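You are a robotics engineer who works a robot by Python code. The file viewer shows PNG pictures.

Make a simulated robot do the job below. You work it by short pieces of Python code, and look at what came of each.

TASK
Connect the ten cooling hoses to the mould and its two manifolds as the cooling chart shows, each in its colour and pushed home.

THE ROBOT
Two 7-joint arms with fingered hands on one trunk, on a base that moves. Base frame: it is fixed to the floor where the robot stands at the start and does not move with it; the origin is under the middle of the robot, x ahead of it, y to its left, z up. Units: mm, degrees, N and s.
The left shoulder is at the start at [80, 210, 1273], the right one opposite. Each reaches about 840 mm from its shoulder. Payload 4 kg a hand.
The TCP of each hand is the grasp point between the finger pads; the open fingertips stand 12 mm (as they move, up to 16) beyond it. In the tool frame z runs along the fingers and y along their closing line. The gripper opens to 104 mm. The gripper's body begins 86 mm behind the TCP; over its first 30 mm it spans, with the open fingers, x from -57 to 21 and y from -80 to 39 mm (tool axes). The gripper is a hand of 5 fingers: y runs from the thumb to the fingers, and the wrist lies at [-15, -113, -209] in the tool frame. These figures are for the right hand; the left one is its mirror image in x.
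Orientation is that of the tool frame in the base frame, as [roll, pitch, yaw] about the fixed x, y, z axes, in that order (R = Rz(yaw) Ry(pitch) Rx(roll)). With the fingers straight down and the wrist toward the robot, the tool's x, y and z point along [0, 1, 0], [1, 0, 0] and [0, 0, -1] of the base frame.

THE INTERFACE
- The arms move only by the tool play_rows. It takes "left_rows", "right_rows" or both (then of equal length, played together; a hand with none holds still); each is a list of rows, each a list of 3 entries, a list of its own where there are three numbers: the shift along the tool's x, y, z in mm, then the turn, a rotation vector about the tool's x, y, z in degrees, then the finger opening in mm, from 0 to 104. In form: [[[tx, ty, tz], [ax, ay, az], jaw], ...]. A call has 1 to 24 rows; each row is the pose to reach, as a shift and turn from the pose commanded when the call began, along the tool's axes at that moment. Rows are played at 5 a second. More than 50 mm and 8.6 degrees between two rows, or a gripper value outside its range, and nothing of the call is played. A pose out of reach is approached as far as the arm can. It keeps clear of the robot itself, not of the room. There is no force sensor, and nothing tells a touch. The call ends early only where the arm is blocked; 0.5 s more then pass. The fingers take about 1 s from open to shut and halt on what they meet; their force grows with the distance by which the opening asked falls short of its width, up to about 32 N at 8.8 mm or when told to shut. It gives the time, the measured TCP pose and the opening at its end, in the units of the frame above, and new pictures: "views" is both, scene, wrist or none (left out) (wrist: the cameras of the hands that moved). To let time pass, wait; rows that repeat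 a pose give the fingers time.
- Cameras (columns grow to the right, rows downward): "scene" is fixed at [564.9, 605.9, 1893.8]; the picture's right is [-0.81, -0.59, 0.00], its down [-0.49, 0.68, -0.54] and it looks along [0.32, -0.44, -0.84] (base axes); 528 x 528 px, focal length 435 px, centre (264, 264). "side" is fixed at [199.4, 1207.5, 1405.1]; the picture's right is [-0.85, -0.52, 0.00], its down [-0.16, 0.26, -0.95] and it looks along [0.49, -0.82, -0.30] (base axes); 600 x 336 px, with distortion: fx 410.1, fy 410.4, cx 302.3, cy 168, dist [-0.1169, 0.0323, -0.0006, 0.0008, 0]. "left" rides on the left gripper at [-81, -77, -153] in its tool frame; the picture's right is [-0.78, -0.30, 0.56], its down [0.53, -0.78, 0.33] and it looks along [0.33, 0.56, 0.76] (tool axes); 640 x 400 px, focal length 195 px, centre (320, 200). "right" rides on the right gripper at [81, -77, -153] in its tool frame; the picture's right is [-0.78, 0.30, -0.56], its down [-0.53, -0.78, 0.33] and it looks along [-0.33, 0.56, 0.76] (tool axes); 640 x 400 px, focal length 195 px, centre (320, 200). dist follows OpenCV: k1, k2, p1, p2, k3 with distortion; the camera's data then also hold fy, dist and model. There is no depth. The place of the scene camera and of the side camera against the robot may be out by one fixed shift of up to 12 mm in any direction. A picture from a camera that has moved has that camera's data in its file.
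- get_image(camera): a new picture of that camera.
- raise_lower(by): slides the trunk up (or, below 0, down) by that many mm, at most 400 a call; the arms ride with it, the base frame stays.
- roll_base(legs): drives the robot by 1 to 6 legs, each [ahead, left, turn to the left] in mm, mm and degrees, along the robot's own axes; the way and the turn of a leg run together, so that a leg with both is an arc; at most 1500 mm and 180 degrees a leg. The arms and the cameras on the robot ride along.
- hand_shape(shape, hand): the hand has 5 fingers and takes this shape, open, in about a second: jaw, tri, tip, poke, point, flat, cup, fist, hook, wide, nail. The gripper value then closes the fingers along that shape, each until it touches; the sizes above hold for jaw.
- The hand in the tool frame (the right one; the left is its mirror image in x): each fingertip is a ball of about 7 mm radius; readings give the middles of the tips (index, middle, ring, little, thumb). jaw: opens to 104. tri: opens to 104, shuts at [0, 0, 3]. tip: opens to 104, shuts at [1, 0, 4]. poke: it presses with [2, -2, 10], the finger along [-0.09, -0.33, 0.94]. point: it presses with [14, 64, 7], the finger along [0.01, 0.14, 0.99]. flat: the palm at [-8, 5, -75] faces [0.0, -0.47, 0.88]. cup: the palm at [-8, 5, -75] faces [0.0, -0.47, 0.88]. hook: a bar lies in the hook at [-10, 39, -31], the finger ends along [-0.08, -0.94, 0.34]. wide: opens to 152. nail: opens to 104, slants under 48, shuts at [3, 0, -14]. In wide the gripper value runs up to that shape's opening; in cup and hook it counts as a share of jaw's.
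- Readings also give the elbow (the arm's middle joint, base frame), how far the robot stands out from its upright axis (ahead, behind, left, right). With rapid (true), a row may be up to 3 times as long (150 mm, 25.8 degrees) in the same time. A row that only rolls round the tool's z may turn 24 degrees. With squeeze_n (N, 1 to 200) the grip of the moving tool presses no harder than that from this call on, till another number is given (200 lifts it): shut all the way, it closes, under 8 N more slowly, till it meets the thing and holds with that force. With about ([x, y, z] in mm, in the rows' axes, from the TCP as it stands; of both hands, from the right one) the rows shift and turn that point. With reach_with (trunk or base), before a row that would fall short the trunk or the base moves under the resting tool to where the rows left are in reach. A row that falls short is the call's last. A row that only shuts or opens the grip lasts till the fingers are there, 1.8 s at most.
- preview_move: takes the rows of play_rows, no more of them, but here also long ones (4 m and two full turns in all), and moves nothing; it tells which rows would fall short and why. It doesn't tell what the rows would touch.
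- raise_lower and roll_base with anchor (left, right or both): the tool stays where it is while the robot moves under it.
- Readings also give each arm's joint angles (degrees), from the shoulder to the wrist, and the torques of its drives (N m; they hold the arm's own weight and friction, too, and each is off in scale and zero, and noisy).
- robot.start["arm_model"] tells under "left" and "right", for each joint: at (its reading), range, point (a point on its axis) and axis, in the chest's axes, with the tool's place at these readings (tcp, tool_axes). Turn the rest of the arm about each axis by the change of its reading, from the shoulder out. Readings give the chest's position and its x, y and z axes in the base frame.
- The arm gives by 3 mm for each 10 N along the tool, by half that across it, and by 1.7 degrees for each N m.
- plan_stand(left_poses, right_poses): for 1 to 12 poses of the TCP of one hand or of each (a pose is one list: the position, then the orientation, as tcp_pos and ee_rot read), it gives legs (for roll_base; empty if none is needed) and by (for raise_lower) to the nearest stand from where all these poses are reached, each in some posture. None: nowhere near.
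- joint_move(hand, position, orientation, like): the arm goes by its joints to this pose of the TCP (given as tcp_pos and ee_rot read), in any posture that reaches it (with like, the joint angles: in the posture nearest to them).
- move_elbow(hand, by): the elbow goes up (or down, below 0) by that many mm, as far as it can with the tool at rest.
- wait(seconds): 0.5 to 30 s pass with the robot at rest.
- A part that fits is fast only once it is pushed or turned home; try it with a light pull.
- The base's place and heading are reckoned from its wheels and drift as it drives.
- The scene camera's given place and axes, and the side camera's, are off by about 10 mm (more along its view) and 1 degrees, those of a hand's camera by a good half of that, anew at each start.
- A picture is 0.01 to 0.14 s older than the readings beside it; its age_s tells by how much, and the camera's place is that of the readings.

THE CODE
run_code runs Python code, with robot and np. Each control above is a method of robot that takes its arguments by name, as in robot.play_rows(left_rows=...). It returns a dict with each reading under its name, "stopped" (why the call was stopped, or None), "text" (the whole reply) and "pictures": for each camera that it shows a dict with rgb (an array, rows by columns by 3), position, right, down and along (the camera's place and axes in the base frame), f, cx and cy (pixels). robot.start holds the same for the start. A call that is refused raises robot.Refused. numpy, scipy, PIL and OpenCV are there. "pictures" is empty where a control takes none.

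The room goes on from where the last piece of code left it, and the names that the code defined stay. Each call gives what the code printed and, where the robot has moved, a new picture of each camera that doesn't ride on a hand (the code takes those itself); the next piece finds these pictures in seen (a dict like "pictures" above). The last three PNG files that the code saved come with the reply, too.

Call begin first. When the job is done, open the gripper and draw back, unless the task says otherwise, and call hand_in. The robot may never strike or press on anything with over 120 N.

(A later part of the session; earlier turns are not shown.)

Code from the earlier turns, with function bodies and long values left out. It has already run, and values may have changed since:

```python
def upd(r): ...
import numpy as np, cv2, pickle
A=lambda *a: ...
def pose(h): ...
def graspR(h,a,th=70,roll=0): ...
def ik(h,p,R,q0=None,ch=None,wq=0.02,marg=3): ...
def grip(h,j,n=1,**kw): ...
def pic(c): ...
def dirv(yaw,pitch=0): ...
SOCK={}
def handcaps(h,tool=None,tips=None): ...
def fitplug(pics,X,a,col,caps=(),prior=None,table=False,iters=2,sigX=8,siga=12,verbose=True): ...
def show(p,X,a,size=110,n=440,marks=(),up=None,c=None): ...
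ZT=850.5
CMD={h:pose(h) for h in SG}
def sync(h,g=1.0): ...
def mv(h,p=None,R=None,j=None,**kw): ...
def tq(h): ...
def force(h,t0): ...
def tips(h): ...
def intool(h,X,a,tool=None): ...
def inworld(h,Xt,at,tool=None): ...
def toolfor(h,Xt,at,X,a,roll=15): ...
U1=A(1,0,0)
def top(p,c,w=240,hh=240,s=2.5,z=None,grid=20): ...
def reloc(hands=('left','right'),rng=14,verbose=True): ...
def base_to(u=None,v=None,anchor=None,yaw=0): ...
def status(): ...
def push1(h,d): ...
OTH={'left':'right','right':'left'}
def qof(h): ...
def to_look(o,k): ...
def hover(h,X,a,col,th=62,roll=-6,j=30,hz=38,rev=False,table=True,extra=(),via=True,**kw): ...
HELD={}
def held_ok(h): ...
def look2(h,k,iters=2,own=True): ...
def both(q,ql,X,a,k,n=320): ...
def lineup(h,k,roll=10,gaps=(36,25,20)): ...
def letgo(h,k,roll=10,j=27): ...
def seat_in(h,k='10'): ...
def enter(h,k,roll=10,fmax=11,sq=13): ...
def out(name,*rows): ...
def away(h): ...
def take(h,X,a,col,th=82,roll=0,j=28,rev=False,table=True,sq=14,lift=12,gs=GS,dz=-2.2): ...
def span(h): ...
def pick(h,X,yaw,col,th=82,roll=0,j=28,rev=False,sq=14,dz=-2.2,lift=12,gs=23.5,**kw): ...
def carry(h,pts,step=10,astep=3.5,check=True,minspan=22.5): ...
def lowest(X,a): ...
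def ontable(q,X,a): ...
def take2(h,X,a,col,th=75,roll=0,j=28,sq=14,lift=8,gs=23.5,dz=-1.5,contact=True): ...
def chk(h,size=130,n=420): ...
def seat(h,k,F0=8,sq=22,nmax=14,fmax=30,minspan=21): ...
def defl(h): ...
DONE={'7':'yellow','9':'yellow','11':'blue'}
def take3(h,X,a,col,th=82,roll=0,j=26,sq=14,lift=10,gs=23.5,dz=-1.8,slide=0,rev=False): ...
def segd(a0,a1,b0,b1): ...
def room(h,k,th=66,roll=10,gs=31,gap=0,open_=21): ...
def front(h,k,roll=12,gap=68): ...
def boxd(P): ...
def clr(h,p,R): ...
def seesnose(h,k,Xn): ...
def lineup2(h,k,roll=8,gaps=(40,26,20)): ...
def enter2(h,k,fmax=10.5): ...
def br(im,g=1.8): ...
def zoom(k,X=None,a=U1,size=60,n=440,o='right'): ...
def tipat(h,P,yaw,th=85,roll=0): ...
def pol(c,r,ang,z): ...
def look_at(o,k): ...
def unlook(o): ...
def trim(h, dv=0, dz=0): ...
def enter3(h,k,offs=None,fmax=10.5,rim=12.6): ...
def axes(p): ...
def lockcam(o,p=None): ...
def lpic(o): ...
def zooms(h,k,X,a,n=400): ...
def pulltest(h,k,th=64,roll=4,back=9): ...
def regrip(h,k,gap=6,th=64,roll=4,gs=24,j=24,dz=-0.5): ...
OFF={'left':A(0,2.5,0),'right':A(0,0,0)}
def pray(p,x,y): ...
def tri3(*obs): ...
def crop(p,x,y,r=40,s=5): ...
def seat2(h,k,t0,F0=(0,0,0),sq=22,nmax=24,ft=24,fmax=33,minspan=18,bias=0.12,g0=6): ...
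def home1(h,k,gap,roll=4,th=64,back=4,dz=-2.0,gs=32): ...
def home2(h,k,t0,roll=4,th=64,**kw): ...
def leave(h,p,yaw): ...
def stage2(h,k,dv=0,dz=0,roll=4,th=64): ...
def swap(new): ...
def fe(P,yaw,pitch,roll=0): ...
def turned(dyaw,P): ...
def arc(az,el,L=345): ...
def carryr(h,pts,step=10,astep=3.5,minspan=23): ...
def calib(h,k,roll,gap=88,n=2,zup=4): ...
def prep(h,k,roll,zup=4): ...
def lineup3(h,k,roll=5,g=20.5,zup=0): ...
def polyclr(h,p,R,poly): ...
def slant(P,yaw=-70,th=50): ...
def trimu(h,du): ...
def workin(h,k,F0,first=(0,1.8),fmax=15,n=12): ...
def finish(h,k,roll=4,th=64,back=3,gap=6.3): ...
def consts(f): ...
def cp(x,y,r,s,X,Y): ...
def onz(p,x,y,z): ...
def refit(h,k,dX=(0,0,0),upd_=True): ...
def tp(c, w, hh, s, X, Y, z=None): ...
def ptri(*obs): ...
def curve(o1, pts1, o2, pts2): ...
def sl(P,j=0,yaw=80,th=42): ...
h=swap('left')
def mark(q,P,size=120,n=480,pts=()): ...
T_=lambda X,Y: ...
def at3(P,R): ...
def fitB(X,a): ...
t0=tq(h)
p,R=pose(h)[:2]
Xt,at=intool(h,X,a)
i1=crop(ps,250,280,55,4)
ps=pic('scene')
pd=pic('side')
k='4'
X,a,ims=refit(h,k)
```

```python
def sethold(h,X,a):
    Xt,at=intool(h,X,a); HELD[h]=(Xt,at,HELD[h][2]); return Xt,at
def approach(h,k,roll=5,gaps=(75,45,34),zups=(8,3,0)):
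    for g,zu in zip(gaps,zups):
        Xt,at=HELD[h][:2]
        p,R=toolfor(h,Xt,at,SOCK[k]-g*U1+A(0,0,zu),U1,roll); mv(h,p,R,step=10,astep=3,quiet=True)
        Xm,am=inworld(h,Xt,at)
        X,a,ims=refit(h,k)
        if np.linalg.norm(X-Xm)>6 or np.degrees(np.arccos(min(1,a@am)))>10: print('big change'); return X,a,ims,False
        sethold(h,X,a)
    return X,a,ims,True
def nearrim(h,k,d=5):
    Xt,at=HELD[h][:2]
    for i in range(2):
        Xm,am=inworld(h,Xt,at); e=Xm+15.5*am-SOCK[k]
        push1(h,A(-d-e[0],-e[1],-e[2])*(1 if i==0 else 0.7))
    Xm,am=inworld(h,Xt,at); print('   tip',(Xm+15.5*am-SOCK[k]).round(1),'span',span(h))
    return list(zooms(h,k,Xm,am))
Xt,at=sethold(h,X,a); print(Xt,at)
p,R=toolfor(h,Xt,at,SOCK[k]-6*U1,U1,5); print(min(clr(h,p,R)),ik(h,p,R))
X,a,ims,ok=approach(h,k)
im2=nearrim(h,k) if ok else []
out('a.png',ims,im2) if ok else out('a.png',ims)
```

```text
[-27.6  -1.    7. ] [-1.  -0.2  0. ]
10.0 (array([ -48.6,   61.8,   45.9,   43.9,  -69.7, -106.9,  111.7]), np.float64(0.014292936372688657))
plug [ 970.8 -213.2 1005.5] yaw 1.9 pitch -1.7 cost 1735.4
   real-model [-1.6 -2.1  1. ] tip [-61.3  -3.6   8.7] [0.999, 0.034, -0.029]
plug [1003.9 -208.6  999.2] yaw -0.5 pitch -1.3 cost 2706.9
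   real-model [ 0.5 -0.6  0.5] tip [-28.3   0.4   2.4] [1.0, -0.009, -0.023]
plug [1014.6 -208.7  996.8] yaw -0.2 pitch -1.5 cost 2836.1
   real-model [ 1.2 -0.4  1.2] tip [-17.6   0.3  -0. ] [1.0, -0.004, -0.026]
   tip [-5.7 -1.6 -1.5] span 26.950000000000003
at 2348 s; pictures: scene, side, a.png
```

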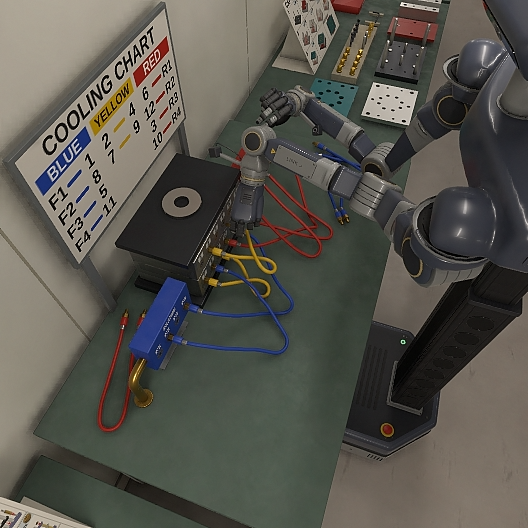

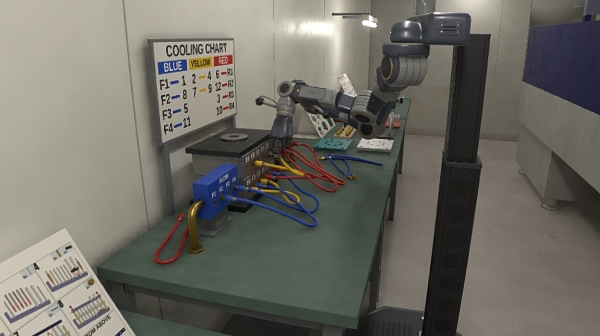

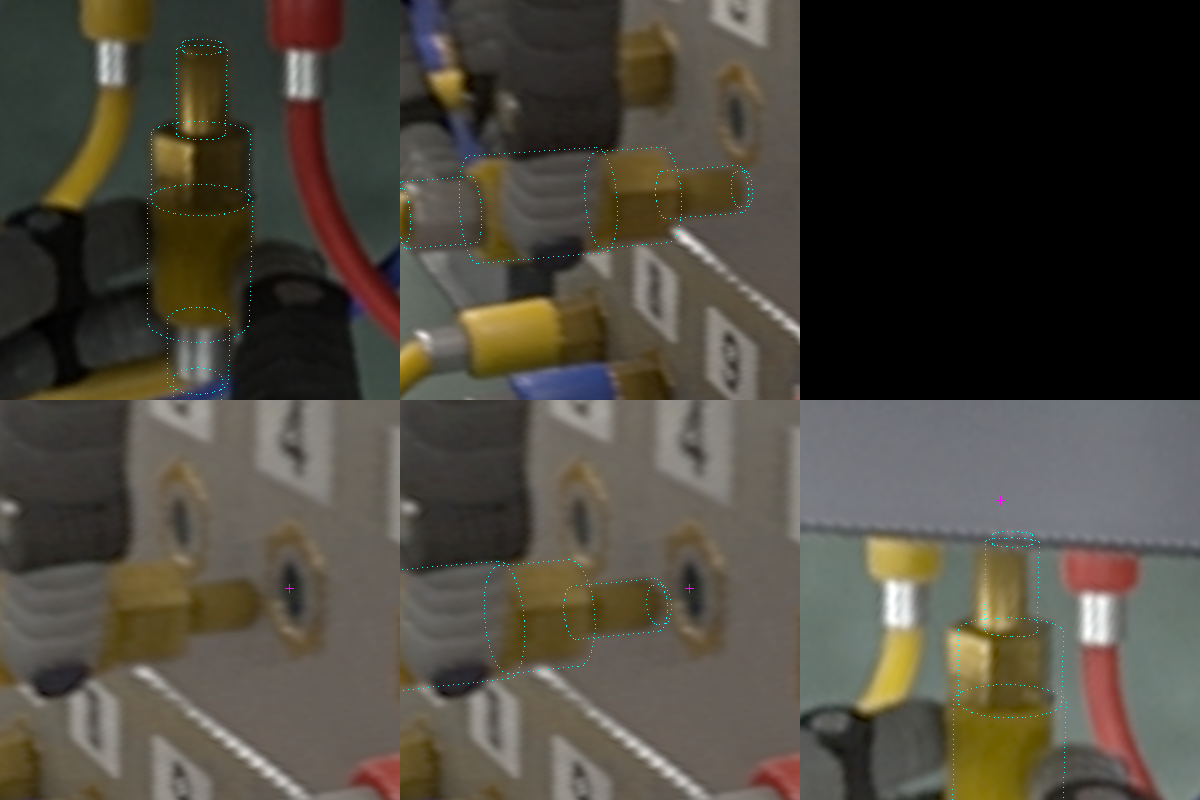

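```python
t0=stage2(h,k,1.5,-0.6)
print(DONE.get(k))
```

```text
try [0. 0.] 16.2(-1.1,0.2)F1 15.7(-0.9,0.8)F-1 13.4(1.6,-1.6)F0 12.0(1.1,-1.5)F1 10.4(0.2,-0.4)F1
   enter 9:F[4, -1, 1] s27 9:F[6, -1, 1] s26 7:F[6, -1, 1] s26 4:F[6, 0, 1] s26 3:F[7, 0, 0] s26
   regrip off [0.4 2.4 0. ] err [0.7 0.9 0. ]
   span 25.75 [[-9.2, 11.8, 4.0], [8.5, 10.1, 3.9], [0.2, -14.8, 3.3]] [-0.6 -0.6  0.5] [[-0.8, 7.2], [5.0, 6.8]]
   seat 6.8:F[1, 2, -1] s24 t1 | 8.2:F[6, 1, -2] s24 t1 | 7.5:F[7, 1, -1] s24 t2 | 7.2:F[12, 0, -2] s25 t2 | 7.2:F[15, 0, -2] s24 t4 | 6.5:F[17, -1, -2] s24 t4 | 5.8:F[20, -2, -1] s24 t4 | 4.5:F[20, -2, -1] s24 t4 | 3.5:F[18, -2, -2] s24 t3 | 0.8:F[20, -1, -2] s24 t3 | 0.5:F[20, -3, -2] s24 t3 cum [-3.5  1.5]
   regrip off [-0.2  3.   0. ] err [-0.2  1.2 -1. ]
   pull F[-4, 0, 1] F[-7, 1, 2] F[-10, 0, 2] F[-11, 0, 2] span 24.7
   gap [[0.0, 0.2], [-1.8, -0.5]] labels 6 1
{'7': 'yellow', '9': 'yellow', '11': 'blue', '10': 'red', 'R4': 'red', '12': 'red', 'R2': 'red', '6': 'red', 'R1': 'red', 'F4': 'blue', '8': 'blue', 'F2': 'blue', '2': 'yellow', '4': 'yellow'}
yellow
at 2380 s; pictures: scene, side, a.png
```

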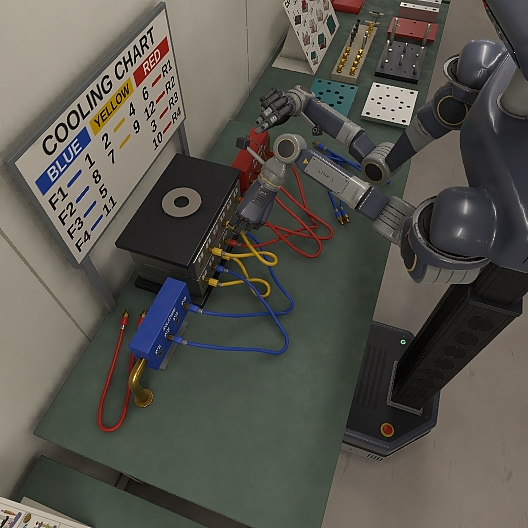

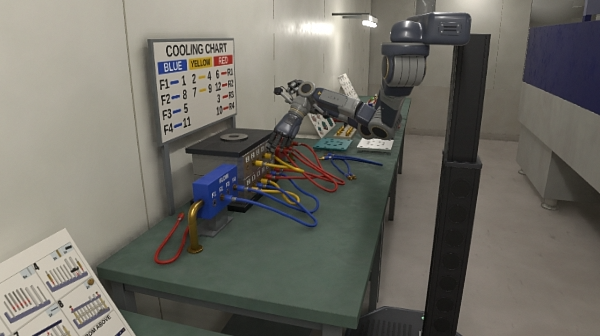

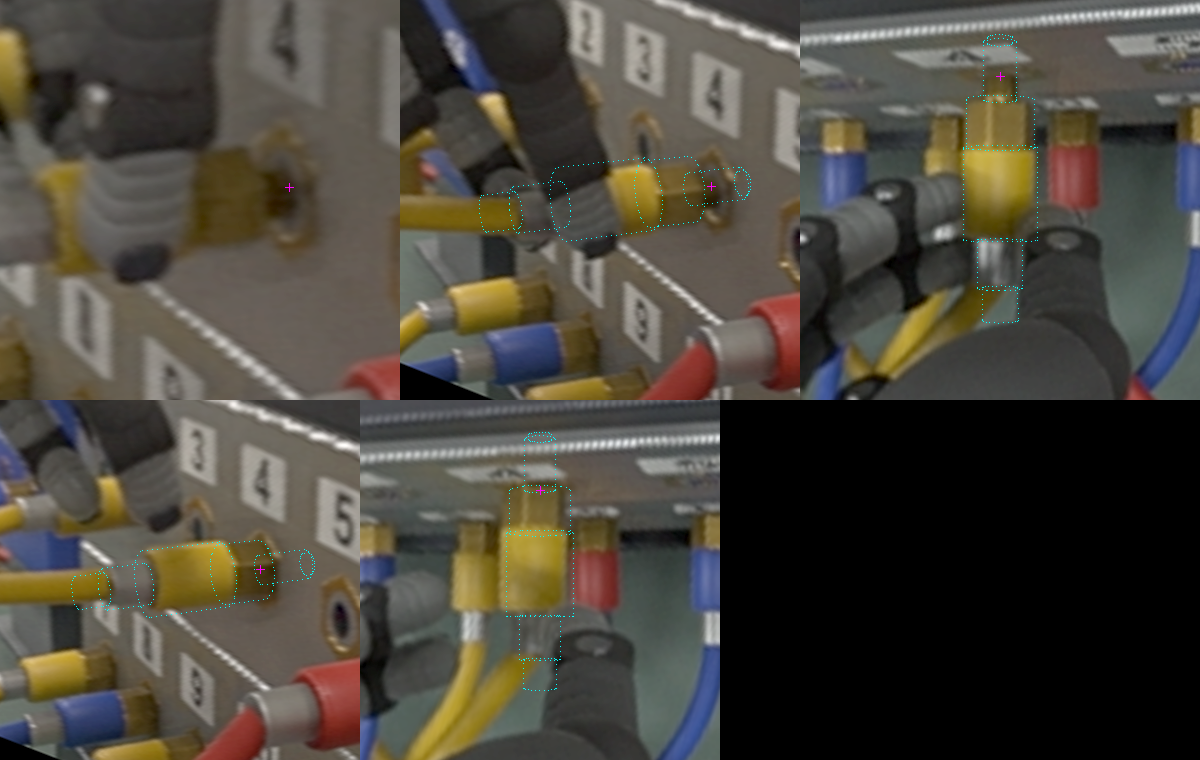

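```python
leave(h,(900,-60,1110),-10)
upd(robot.move_elbow(hand=h,by=-120)); status()
h=swap('right')
mv(h,A(930,-470,1110),graspR(h,dirv(10),77,0),26,quiet=True)
base_to(340,-239); base_to(340,-520)
mv(h,A(860,-700,1060),graspR(h,dirv(0),77,0),26,quiet=True)
reloc((h,)); status()
q=pic(h); ps=pic('scene')
out('a.png',[top(q,(810,-640),420,420,1.5),top(ps,(810,-640),420,420,1.5)])
```

```text
right [ 707.3 -745.4 1388.3] q [ 71.  -5.   3. 122.  -9.  40.  33.] elbow [ 545.7 -399.7 1034.9]
left [ 900.9  -61.9 1111.6] q [ -57.   33.   34.  114.  -68. -115.   64.] elbow [ 633.6 -156.6 1071.3]
right [ 918.8 -482.  1053.9] q [ 14. -10.   2. 130.   5. -70.  54.] elbow [ 494.2 -428.3 1041. ]
left [ 695.3  277.9 1390.6] q [ 65.  -5.   9. 122.  -8.  40.  33.] elbow [ 543.1  -67.8 1038. ]
base [ 342.6 -237.3    0.7] None
base [ 343.8 -531.6    0.6] None
reloc: too few labels 0
right [ 861.1 -698.7 1057.7] q [ -47.   42.   37.   86.  -67. -105.   83.] elbow [ 541.8 -595.8 1099.7]
left [ 557.9  -18.1 1390.1] q [ 65.  -5.   9. 122.  -8.  40.  33.] elbow [ 400.6 -362.9 1035. ]
at 2413 s; pictures: scene, side, a.png
```

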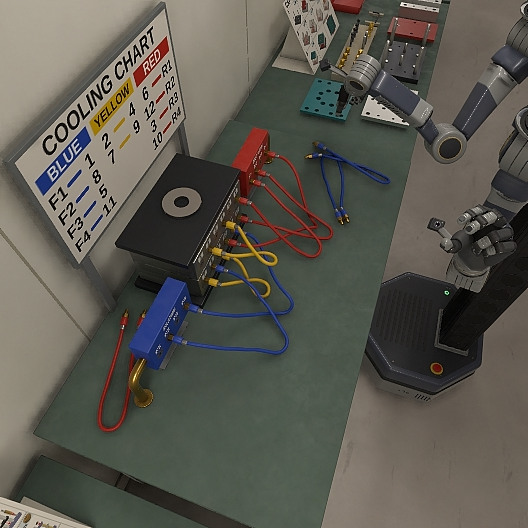

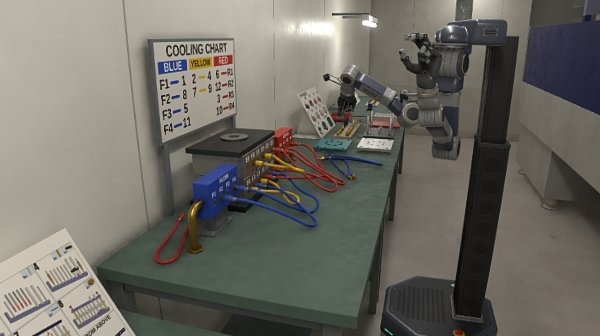

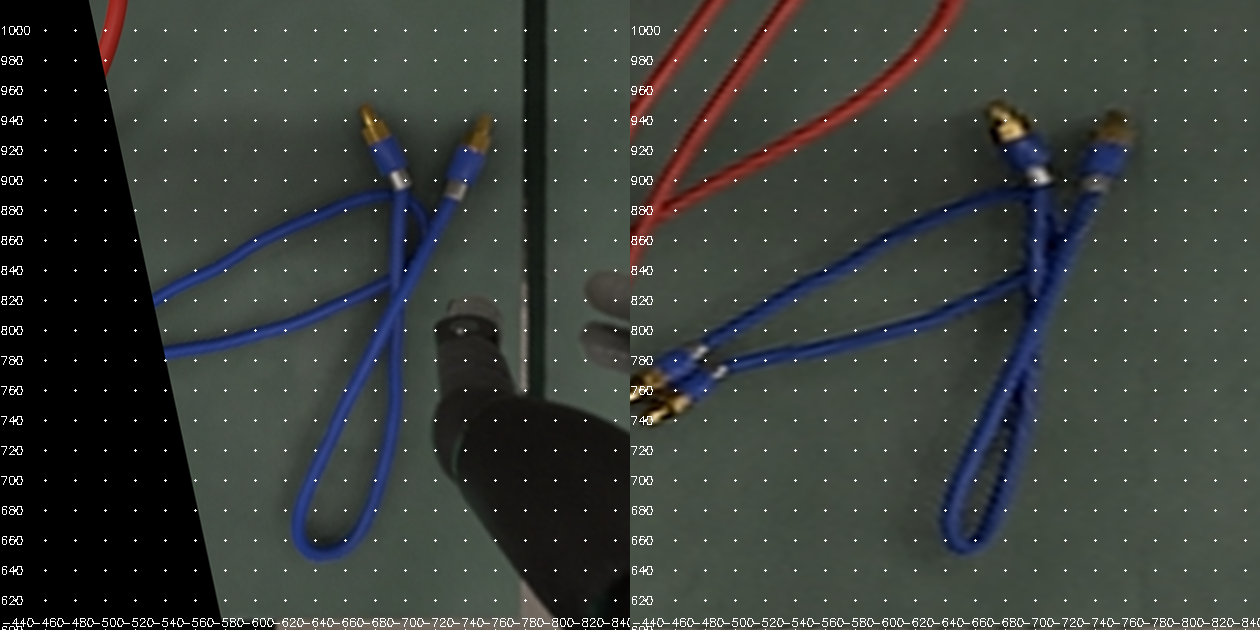

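```python
X,a,q=hover(h,A(928,-748,ZT+9.25),dirv(-25),'blue',th=77,roll=0,j=26)
print(X,a); status()
out('a.png',[br(show(q,X,a),1.4)])
```

```text
plug [ 930.1 -750.6  859.1] yaw -24.0 pitch -1.3 cost 71.1
[ 930.1 -750.6  859.8] [ 0.9 -0.4 -0. ]
right [ 907.4 -734.9  898. ] q [-31.  48.  43.  43. -69. -92. 125.] elbow [ 598.  -618.7 1119.6]
left [ 558.2  -18.5 1391. ] q [ 65.  -5.   9. 122.  -8.  40.  33.] elbow [ 401.7 -364.8 1038.9]
at 2415 s; pictures: scene, side, a.png
```

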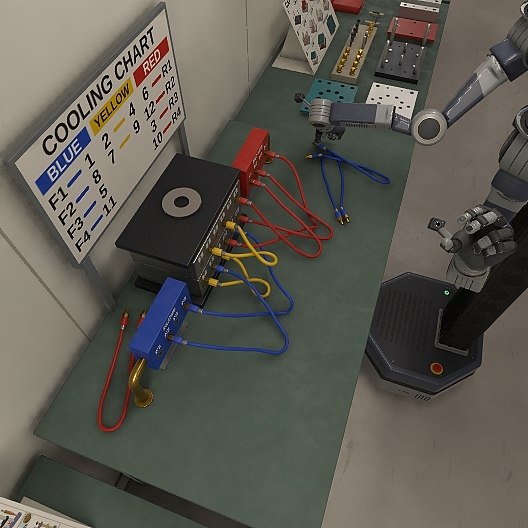

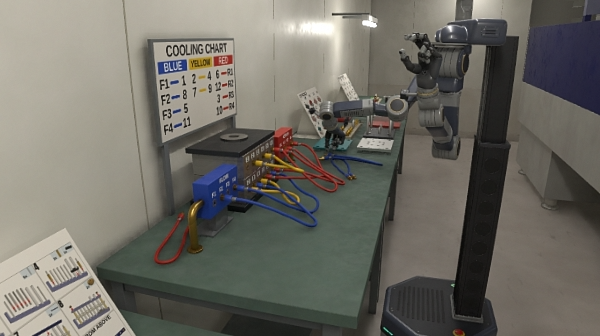

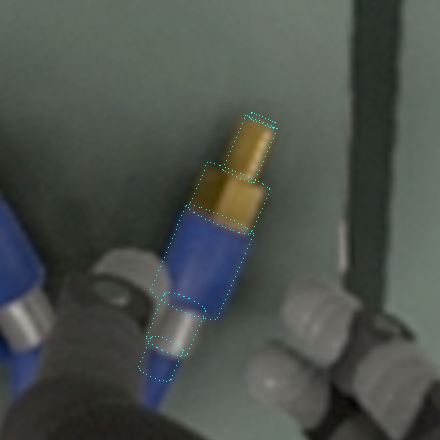

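```python
r=take3(h,X,a,'blue',th=77,j=26,dz=-2.2)
print(span(h)); status()
q=pic(h); out('a.png',[br(show(q,*inworld(h,*HELD[h][:2])),1.4)])
```

```text
grasp error along 0.5 side -0.2, plug above tips -0.0
   grasp error along 0.4 side -0.4, plug above tips -0.0
   took: span 27.4 [[8.9, 11.1, 4.1], [-9.1, 12.7, 3.5], [0.4, -15.5, 1.4]]
27.4
right [ 908.1 -742.1  872. ] q [-29.  47.  42.  38. -68. -88. 128.] elbow [ 598.9 -627.9 1116.9]
left [ 557.8  -18.  1390. ] q [ 65.  -5.   9. 122.  -8.  40.  33.] elbow [ 401.7 -364.8 1038.9]
at 2420 s; pictures: scene, side, a.png
```

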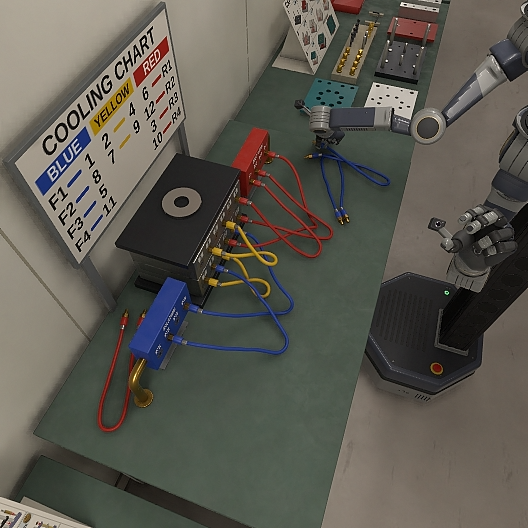

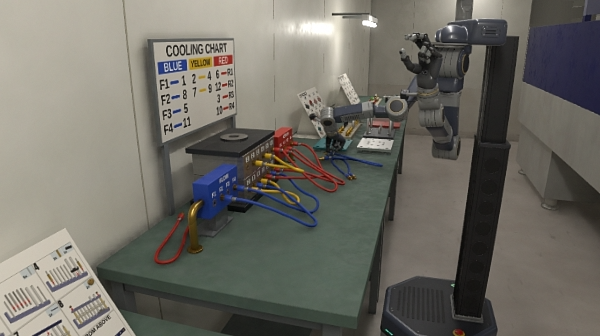

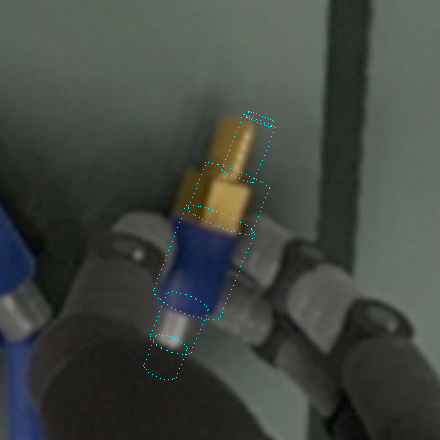

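```python
carry(h,[(A(915,-740,950),dirv(-15,12),0),(A(895,-730,1100),dirv(-5,38),0),(A(880,-715,1280),dirv(0,60),0)],minspan=23.5,step=14,astep=4)
ps=pic('scene'); pd=pic('side'); i1=crop(ps,340,165,60,4); i2=crop(pd,345,120,60,4)
carry(h,[(A(865,-700,1440),dirv(0,72),0),(A(845,-690,1580),dirv(0,75),0)],minspan=23.5,step=12,astep=4)
ps=pic('scene'); pd=pic('side'); status()
out('a.png',[i1,i2],[crop(ps,340,150,60,4),crop(pd,345,120,60,4)])
```

```text
spans [27.6, 27.2, 27.4] at [ 864.1 -716.2 1260.3] q [-55.  29.  29. 118. -71. -79. 109.]
   spans [27.4, 27.4] at [ 834.4 -692.2 1557.4] q [-52.  80.  13. 104. -87. -80.  86.]
right [ 834.4 -692.2 1557.4] q [-52.  80.  13. 104. -87. -80.  86.] elbow [ 599.6 -505.7 1259.2]
left [ 557.6  -18.  1389.6] q [ 65.  -5.   9. 122.  -8.  40.  33.] elbow [ 400.4 -368.  1035.5]
at 2436 s; pictures: scene, side, a.png
```

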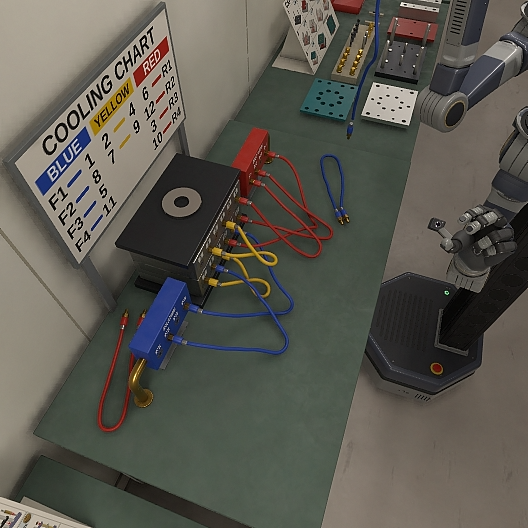

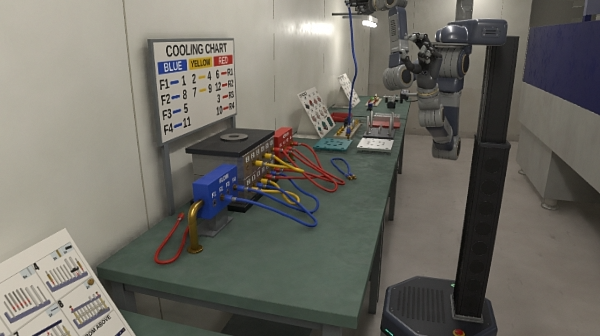

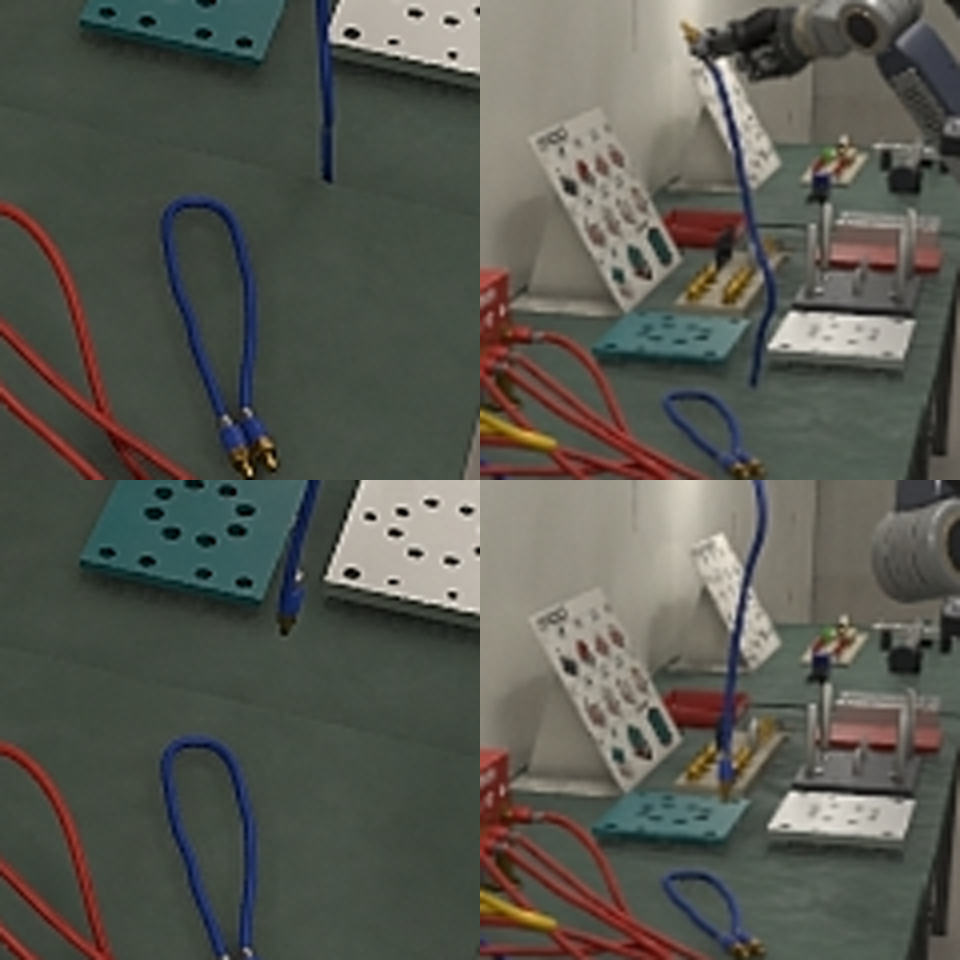

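```python
carry(h,[(A(800,-660,1610),dirv(0,75),0)],minspan=23.5,step=8,astep=4)
upd(robot.wait(seconds=2))
base_to(335,-100)
upd(robot.wait(seconds=1))
ps=pic('scene'); pd=pic('side'); status()
out('a.png',[crop(ps,340,230,70,4),crop(pd,345,130,70,4)])
```

```text
spans [27.4] at [ 790.6 -660.2 1587.2] q [-57.  85.   6. 101. -94. -86.  85.]
base [ 330.1 -105.1    0.2] None
right [ 780.8 -235.2 1586.5] q [-57.  85.   6. 101. -94. -86.  85.] elbow [ 573.6  -63.1 1286.6]
left [ 551.4  409.7 1389.8] q [ 65.  -5.   9. 122.  -8.  40.  33.] elbow [ 395.9   62.  1038.2]
at 2451 s; pictures: scene, side, a.png
```

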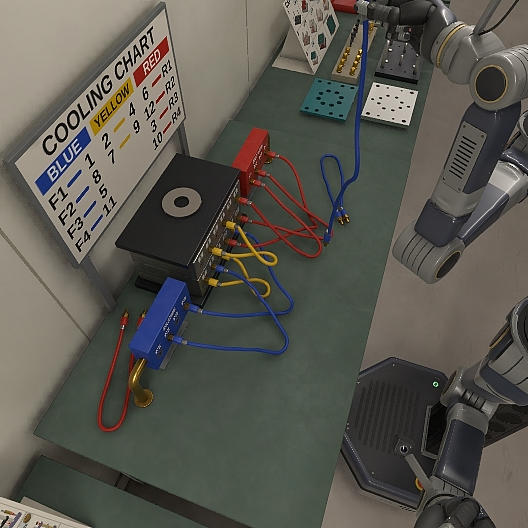

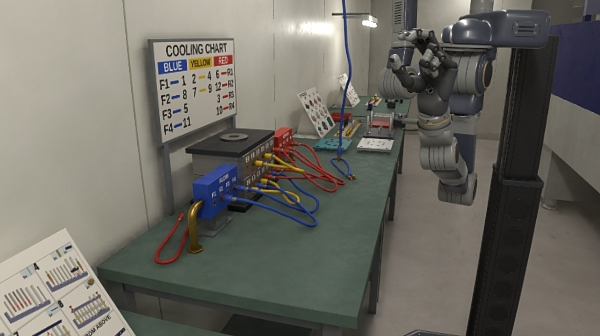

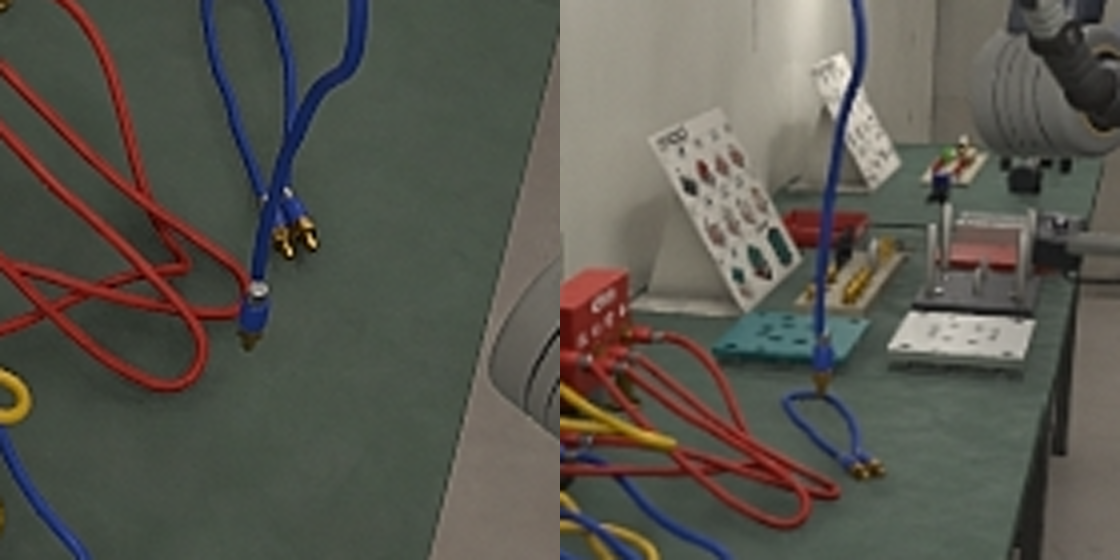

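```python
print(tri3((ps,*cp(340,230,70,4,250,345)),(pd,*cp(345,130,70,4,822-560,392))), inworld(h,*HELD[h][:2])[0])
base_to(335,330)
carry(h,[(A(930,250,1560),dirv(0,75),0)],minspan=23.5,step=8,astep=4)
upd(robot.wait(seconds=3))
ps=pic('scene'); pd=pic('side'); status()
```

```text
(array([ 750.9, -213.4, 1017.7]), [3.1, 3.1]) [ 790.4 -234.7 1609.5]
base [337.7 346.1  -0.6] None
   spans [27.0] at [ 921.6  247.  1538. ] q [-48.  77.  14.  84. -86. -77. 107.]
right [ 920.2  247.1 1540. ] q [-48.  77.  14.  85. -85. -77. 107.] elbow [ 604.5  356.1 1253.2]
left [ 565.8  858.1 1389.9] q [ 65.  -6.   9. 122.  -8.  40.  33.] elbow [ 402.5  513.3 1038.8]
at 2469 s; pictures: scene, side
```

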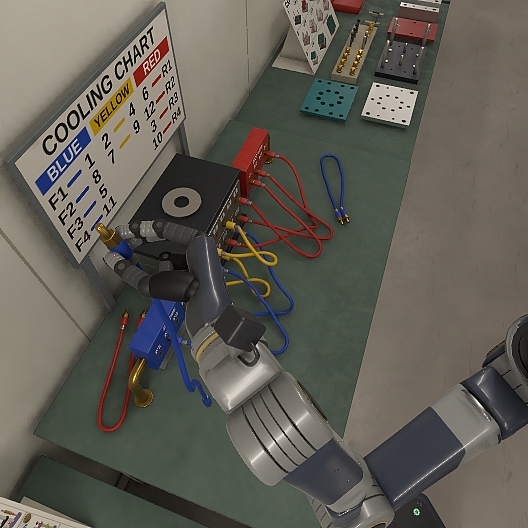

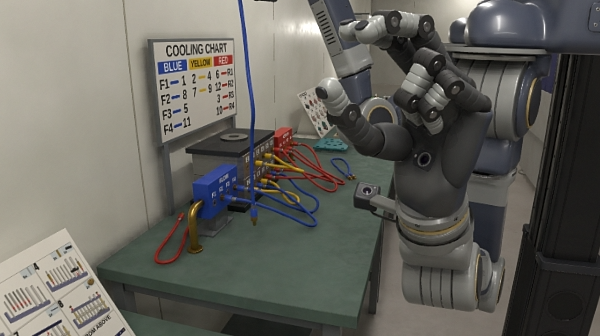

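```python
carry(h,[(A(950,245,1432),dirv(0,75),0),(A(880,225,1370),dirv(0,70),0),(A(830,195,1250),dirv(0,55),0),(A(830,160,1140),dirv(0,35),0),(A(880,120,1070),dirv(0,15),0)],minspan=23.5,step=12,astep=4)
base_to(340,111,anchor=h)
ps=pic('scene'); pd=pic('side'); status()
out('a.png',[top(ps,(860,170),460,400,1.6)])
```

```text
spans [27.0, 27.8, 27.8, 27.8, 26.9] at [ 857.4  119.8 1067. ] q [-44.  29.  36. 101. -58. -95.  88.]
base [338.  115.2  -0.4] None
right [ 857.3  127.  1066.6] q [ -61.   47.   26.   69.  -68. -107.  118.] elbow [ 514.7   93.7 1116.6]
left [ 565.8  629.  1391. ] q [ 65.  -5.   9. 122.  -8.  40.  33.] elbow [ 409.6  285.8 1034.7]
at 2492 s; pictures: scene, side, a.png
```

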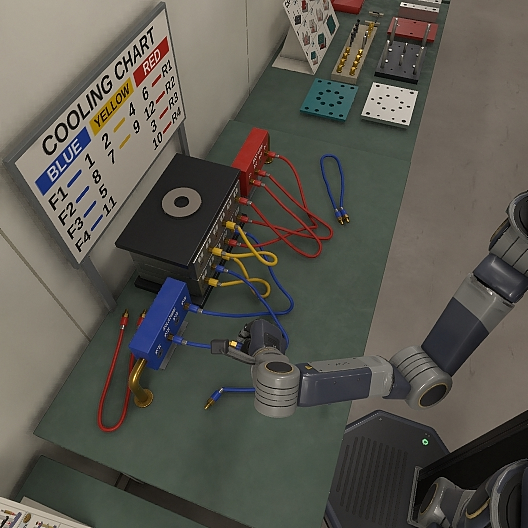

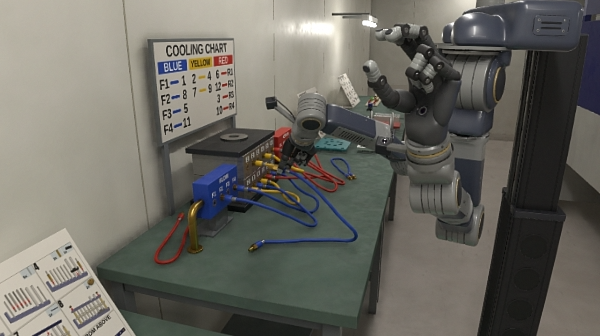

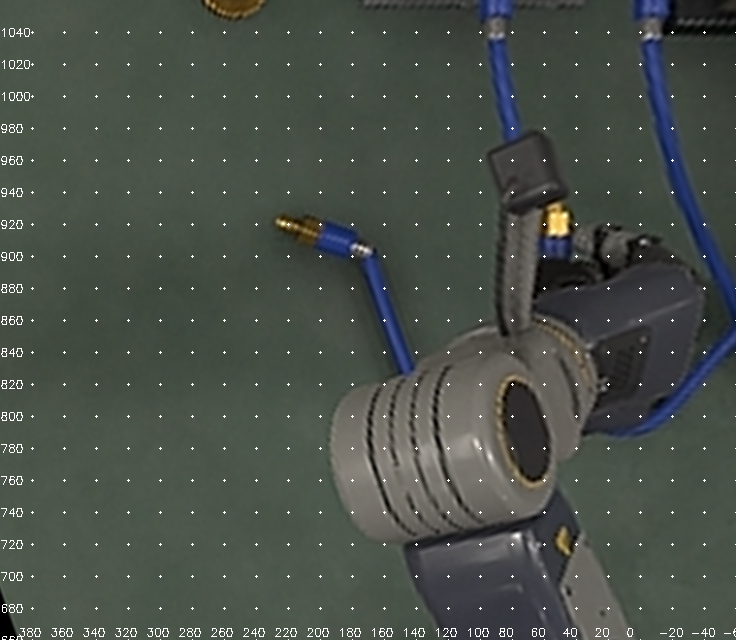

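```python
k='F3'
base_to(478,111,anchor=h)
reloc((h,)); status()
carry(h,[(SOCK[k]+A(-100,0,45),dirv(0,5),3),(SOCK[k]+A(-90,0,20),U1,3)],minspan=23.5)
look_at(OTH[h],k); lockcam(OTH[h]); OFF[h]=np.zeros(3)
X,a,ims=refit(h,k)
out('a.png',ims)
```

```text
base [481.7 114.1  -0.2] None
reloc [6] [0.73, 7.33, 0.74]
reloc [6] [-0.0, 0.05, 0.01]
right [ 854.9  132.3 1066.1] q [ -92.   39.   43.   91.  -79. -115.  117.] elbow [ 539.7   83.3 1093.9]
left [ 697.   629.  1390.4] q [ 65.  -5.   9. 122.  -8.  40.  33.] elbow [ 540.6  280.  1037.6]
   spans [28.0, 28.2] at [935.   82.7 985.4] q [ -76.   45.   58.   78.  -74. -100.  106.]
   lock left [ 0.4  0.7 -0.3] [ 0.1  0.  -0. ]
plug [959.9  89.3 986.8] yaw 18.3 pitch 35.9 cost 3086.5
   real-model [0.4 5.9 4.7] tip [-76.3  11.9  34.9] [0.769, 0.254, 0.586]
at 2502 s; pictures: scene, side, a.png
```

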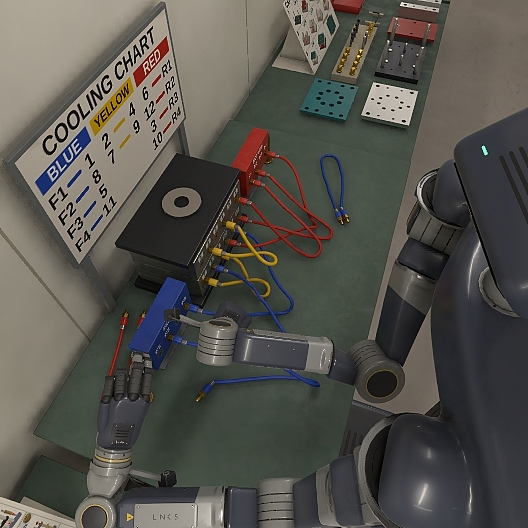

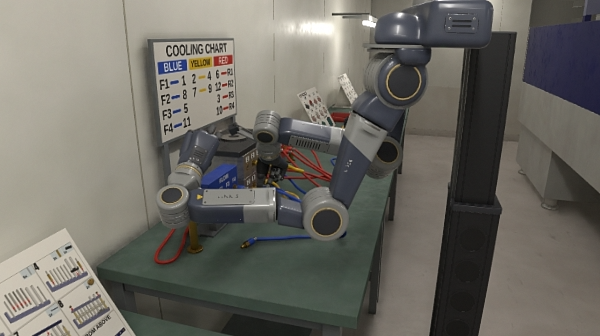

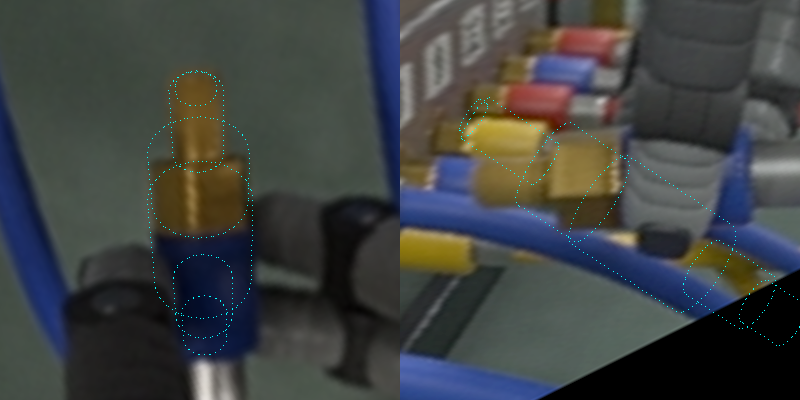

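```python
def refit(h,k,dX=(0,0,0),**kw):
    q=pic(h); ql=lpic(OTH[h])
    Xm,am=inworld(h,*HELD[h][:2])
    r=fitplug([q,ql],Xm+A(*dX),am,HELD[h][2],caps=handcaps(h),**kw)
    X,a=r[0],r[1]
    print('   real-model',(X-Xm).round(1),'tip',(X+15.5*a-SOCK[k]).round(1),a.round(3).tolist())
    return X,a,[show(q,X,a,size=70,n=400),br(show(ql,X,a,size=70,n=400,up=(0,0,1)),1.3)]
carry(h,[(SOCK[k]+A(-95,0,55),U1,3)],minspan=23.5)
X,a,ims=refit(h,k,sigX=4,siga=6)
out('a.png',ims)
```

```text
spans [28.1] at [ 929.6   81.6 1019.6] q [ -76.   47.   56.   82.  -77. -104.  102.]
plug [ 953.2   85.7 1016.9] yaw 2.3 pitch -4.9 cost 2467.1
   real-model [-1.1  3.4  0.7] tip [-79.5   5.   54.6] [0.996, 0.04, -0.085]
at 2504 s; pictures: scene, side, a.png
```

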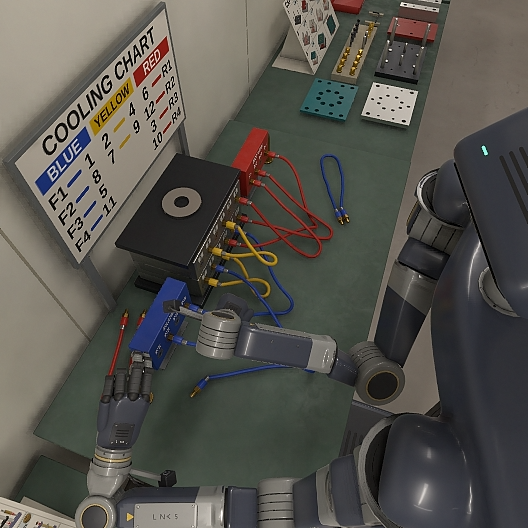

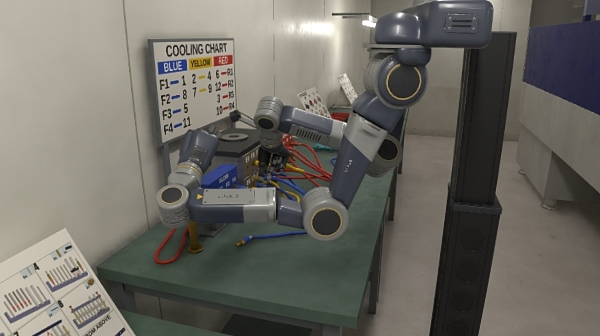

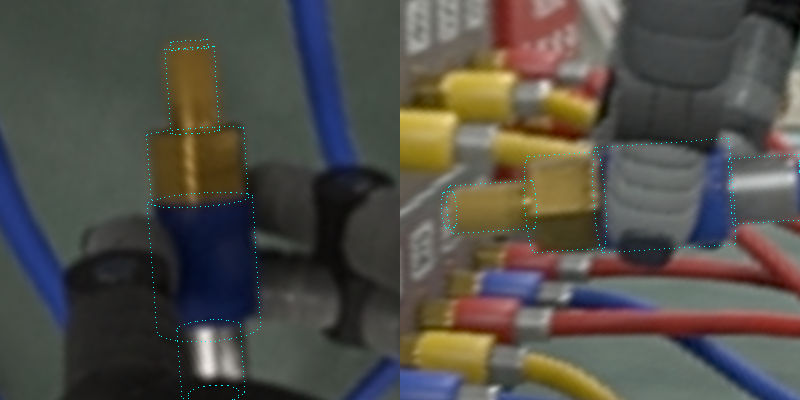

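```python
Xt,at=sethold(h,X,a)
for roll in [0,2,4,6]:
    p,R=toolfor(h,Xt,at,SOCK[k]-6*U1,U1,roll); print(roll,min(clr(h,p,R)),room(h,k,roll=roll,open_=19.5))
def approach(h,k,roll=5,gaps=(75,45,34),zups=(8,3,0)):
    for g,zu in zip(gaps,zups):
        Xt,at=HELD[h][:2]
        p,R=toolfor(h,Xt,at,SOCK[k]-g*U1+A(0,0,zu),U1,roll); mv(h,p,R,step=10,astep=3,quiet=True)
        Xm,am=inworld(h,Xt,at)
        X,a,ims=refit(h,k,sigX=3,siga=4)
        if np.linalg.norm(X-Xm)>4.5 or np.degrees(np.arccos(min(1,a@am)))>7: print('big change'); return X,a,ims,False
        sethold(h,X,a)
    return X,a,ims,True
X,a,ims,ok=approach(h,k,3,gaps=(60,30),zups=(45,22))
out('a.png',ims)
```

```text
0 12.0 {'F4': 0.7, 'F2': 3.4}
2 12.0 {'F4': -0.2, 'F2': 4.5}
4 12.0 {'F4': -1.1, 'F2': 5.3}
6 12.0 {'F4': -2.0, 'F2': 5.8}
plug [ 987.4   81.4 1006.6] yaw -0.8 pitch -0.5 cost 2789.4
   real-model [-0.3 -0.8 -0.5] tip [-45.3  -0.2  45.5] [1.0, -0.014, -0.01]
plug [1018.1   81.6  983.4] yaw -2.1 pitch -1.0 cost 3238.8
   real-model [-0.5  0.7 -1. ] tip [-14.6  -0.4  22.1] [0.999, -0.037, -0.017]
at 2506 s; pictures: scene, side, a.png
```

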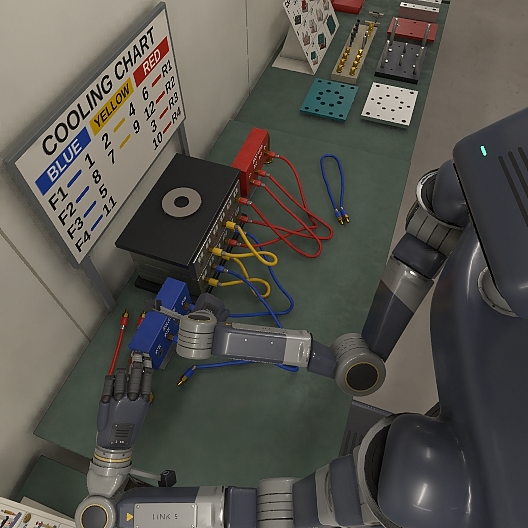

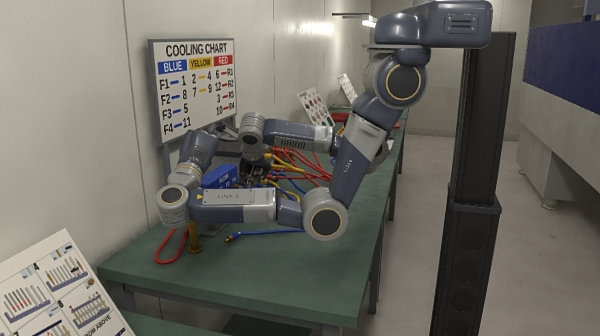

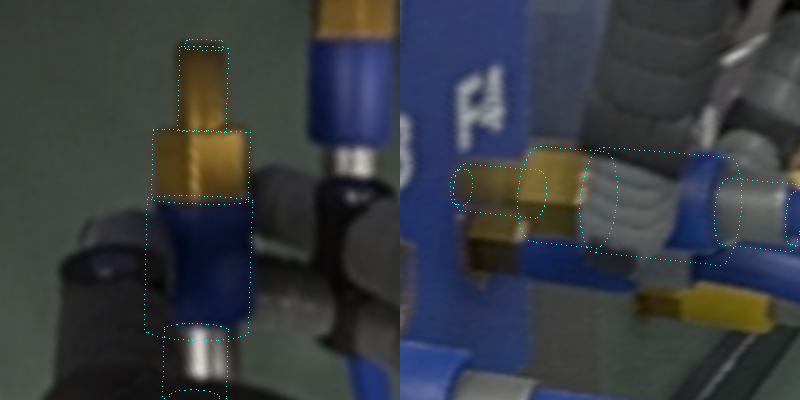

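```python
Xt,at=HELD[h][:2]
p,R=toolfor(h,Xt,at,SOCK[k]-27*U1+A(0,0,18),U1,-1); mv(h,p,R,step=6,astep=3,quiet=True)
p,R=toolfor(h,Xt,at,SOCK[k]-24*U1,U1,-1); mv(h,p,R,step=5,astep=3,quiet=True)
im2=nearrim(h,k)
out('a.png',im2)
```

```text
tip [-7.5 -1.3  1.6] span 27.65
at 2510 s; pictures: scene, side, a.png
```

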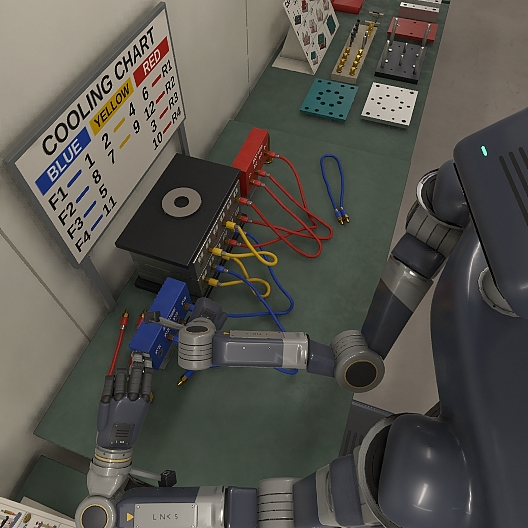

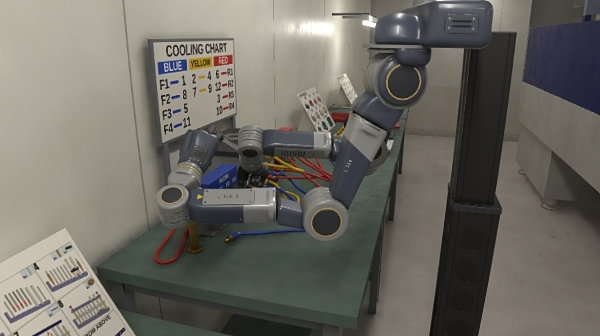

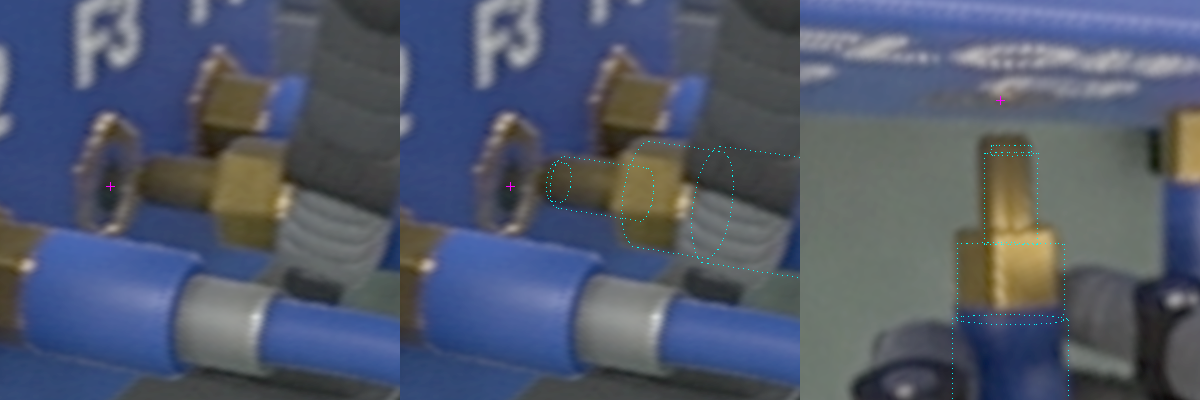

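```python
trimu(h,1.5)
t0=stage2(h,k,1.0,0.2,roll=0)
print(DONE.get(k))
```

```text
try [0. 0.] 15.8(-0.7,0.7)F3 14.0(0.5,0.6)F2 12.3(1.5,0.9)F3 10.9(1.4,-0.2)F4
   enter 10:F[6, 0, 0] s26 10:F[5, 0, 0] s27 8:F[9, 1, 0] s27 5:F[9, 0, 0] s26 6:F[12, 0, 0] s27
   regrip off [-2.4  1.2  0. ] err [-1.  -0.7 -0.7]
   span 24.700000000000003 [[7.7, 13.0, 2.4], [-9.8, 10.6, 3.6], [-0.6, -12.9, 2.0]] [-1.2 -0.3  0.3] [[-0.8, 9.0], [5.5, 7.5]]
   seat 9.0:F[5, -1, -2] s25 t-1 | 9.0:F[7, 0, -2] s25 t-1 | 8.5:F[11, 2, -1] s23 t-2 | 8.5:F[13, 2, -2] s23 t-2 | 8.0:F[17, 1, -1] s23 t-2 | 7.2:F[20, 3, -2] s24 t-3 | 8.0:F[21, 3, -2] s24 t-3 | 7.8:F[22, 3, -3] s24 t-3 | 7.5:F[23, 4, -4] s24 t-3 | 7.0:F[22, 4, -3] s24 t-3 | 5.5:F[27, 4, -4] s23 t-4 | 5.0:F[25, 3, -5] s23 t-4 | 1.8:F[18, 4, -3] s23 t-3 | 1.2:F[21, 4, -4] s23 t-3 cum [1.5 1.5]
   regrip off [-0.1  4.1  0. ] err [-0.6  0.7  0.8]
   pull F[-2, 4, 1] F[-6, 4, 2] F[-9, 3, 3] F[-13, 4, 3] span 27.2
   gap [[-0.2, 0.2], [0.0, 1.8]] labels 4 1
{'7': 'yellow', '9': 'yellow', '11': 'blue', '10': 'red', 'R4': 'red', '12': 'red', 'R2': 'red', '6': 'red', 'R1': 'red', 'F4': 'blue', '8': 'blue', 'F2': 'blue', '2': 'yellow', '4': 'yellow', 'F3': 'blue'}
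blue
at 2543 s; pictures: scene, side, a.png
```

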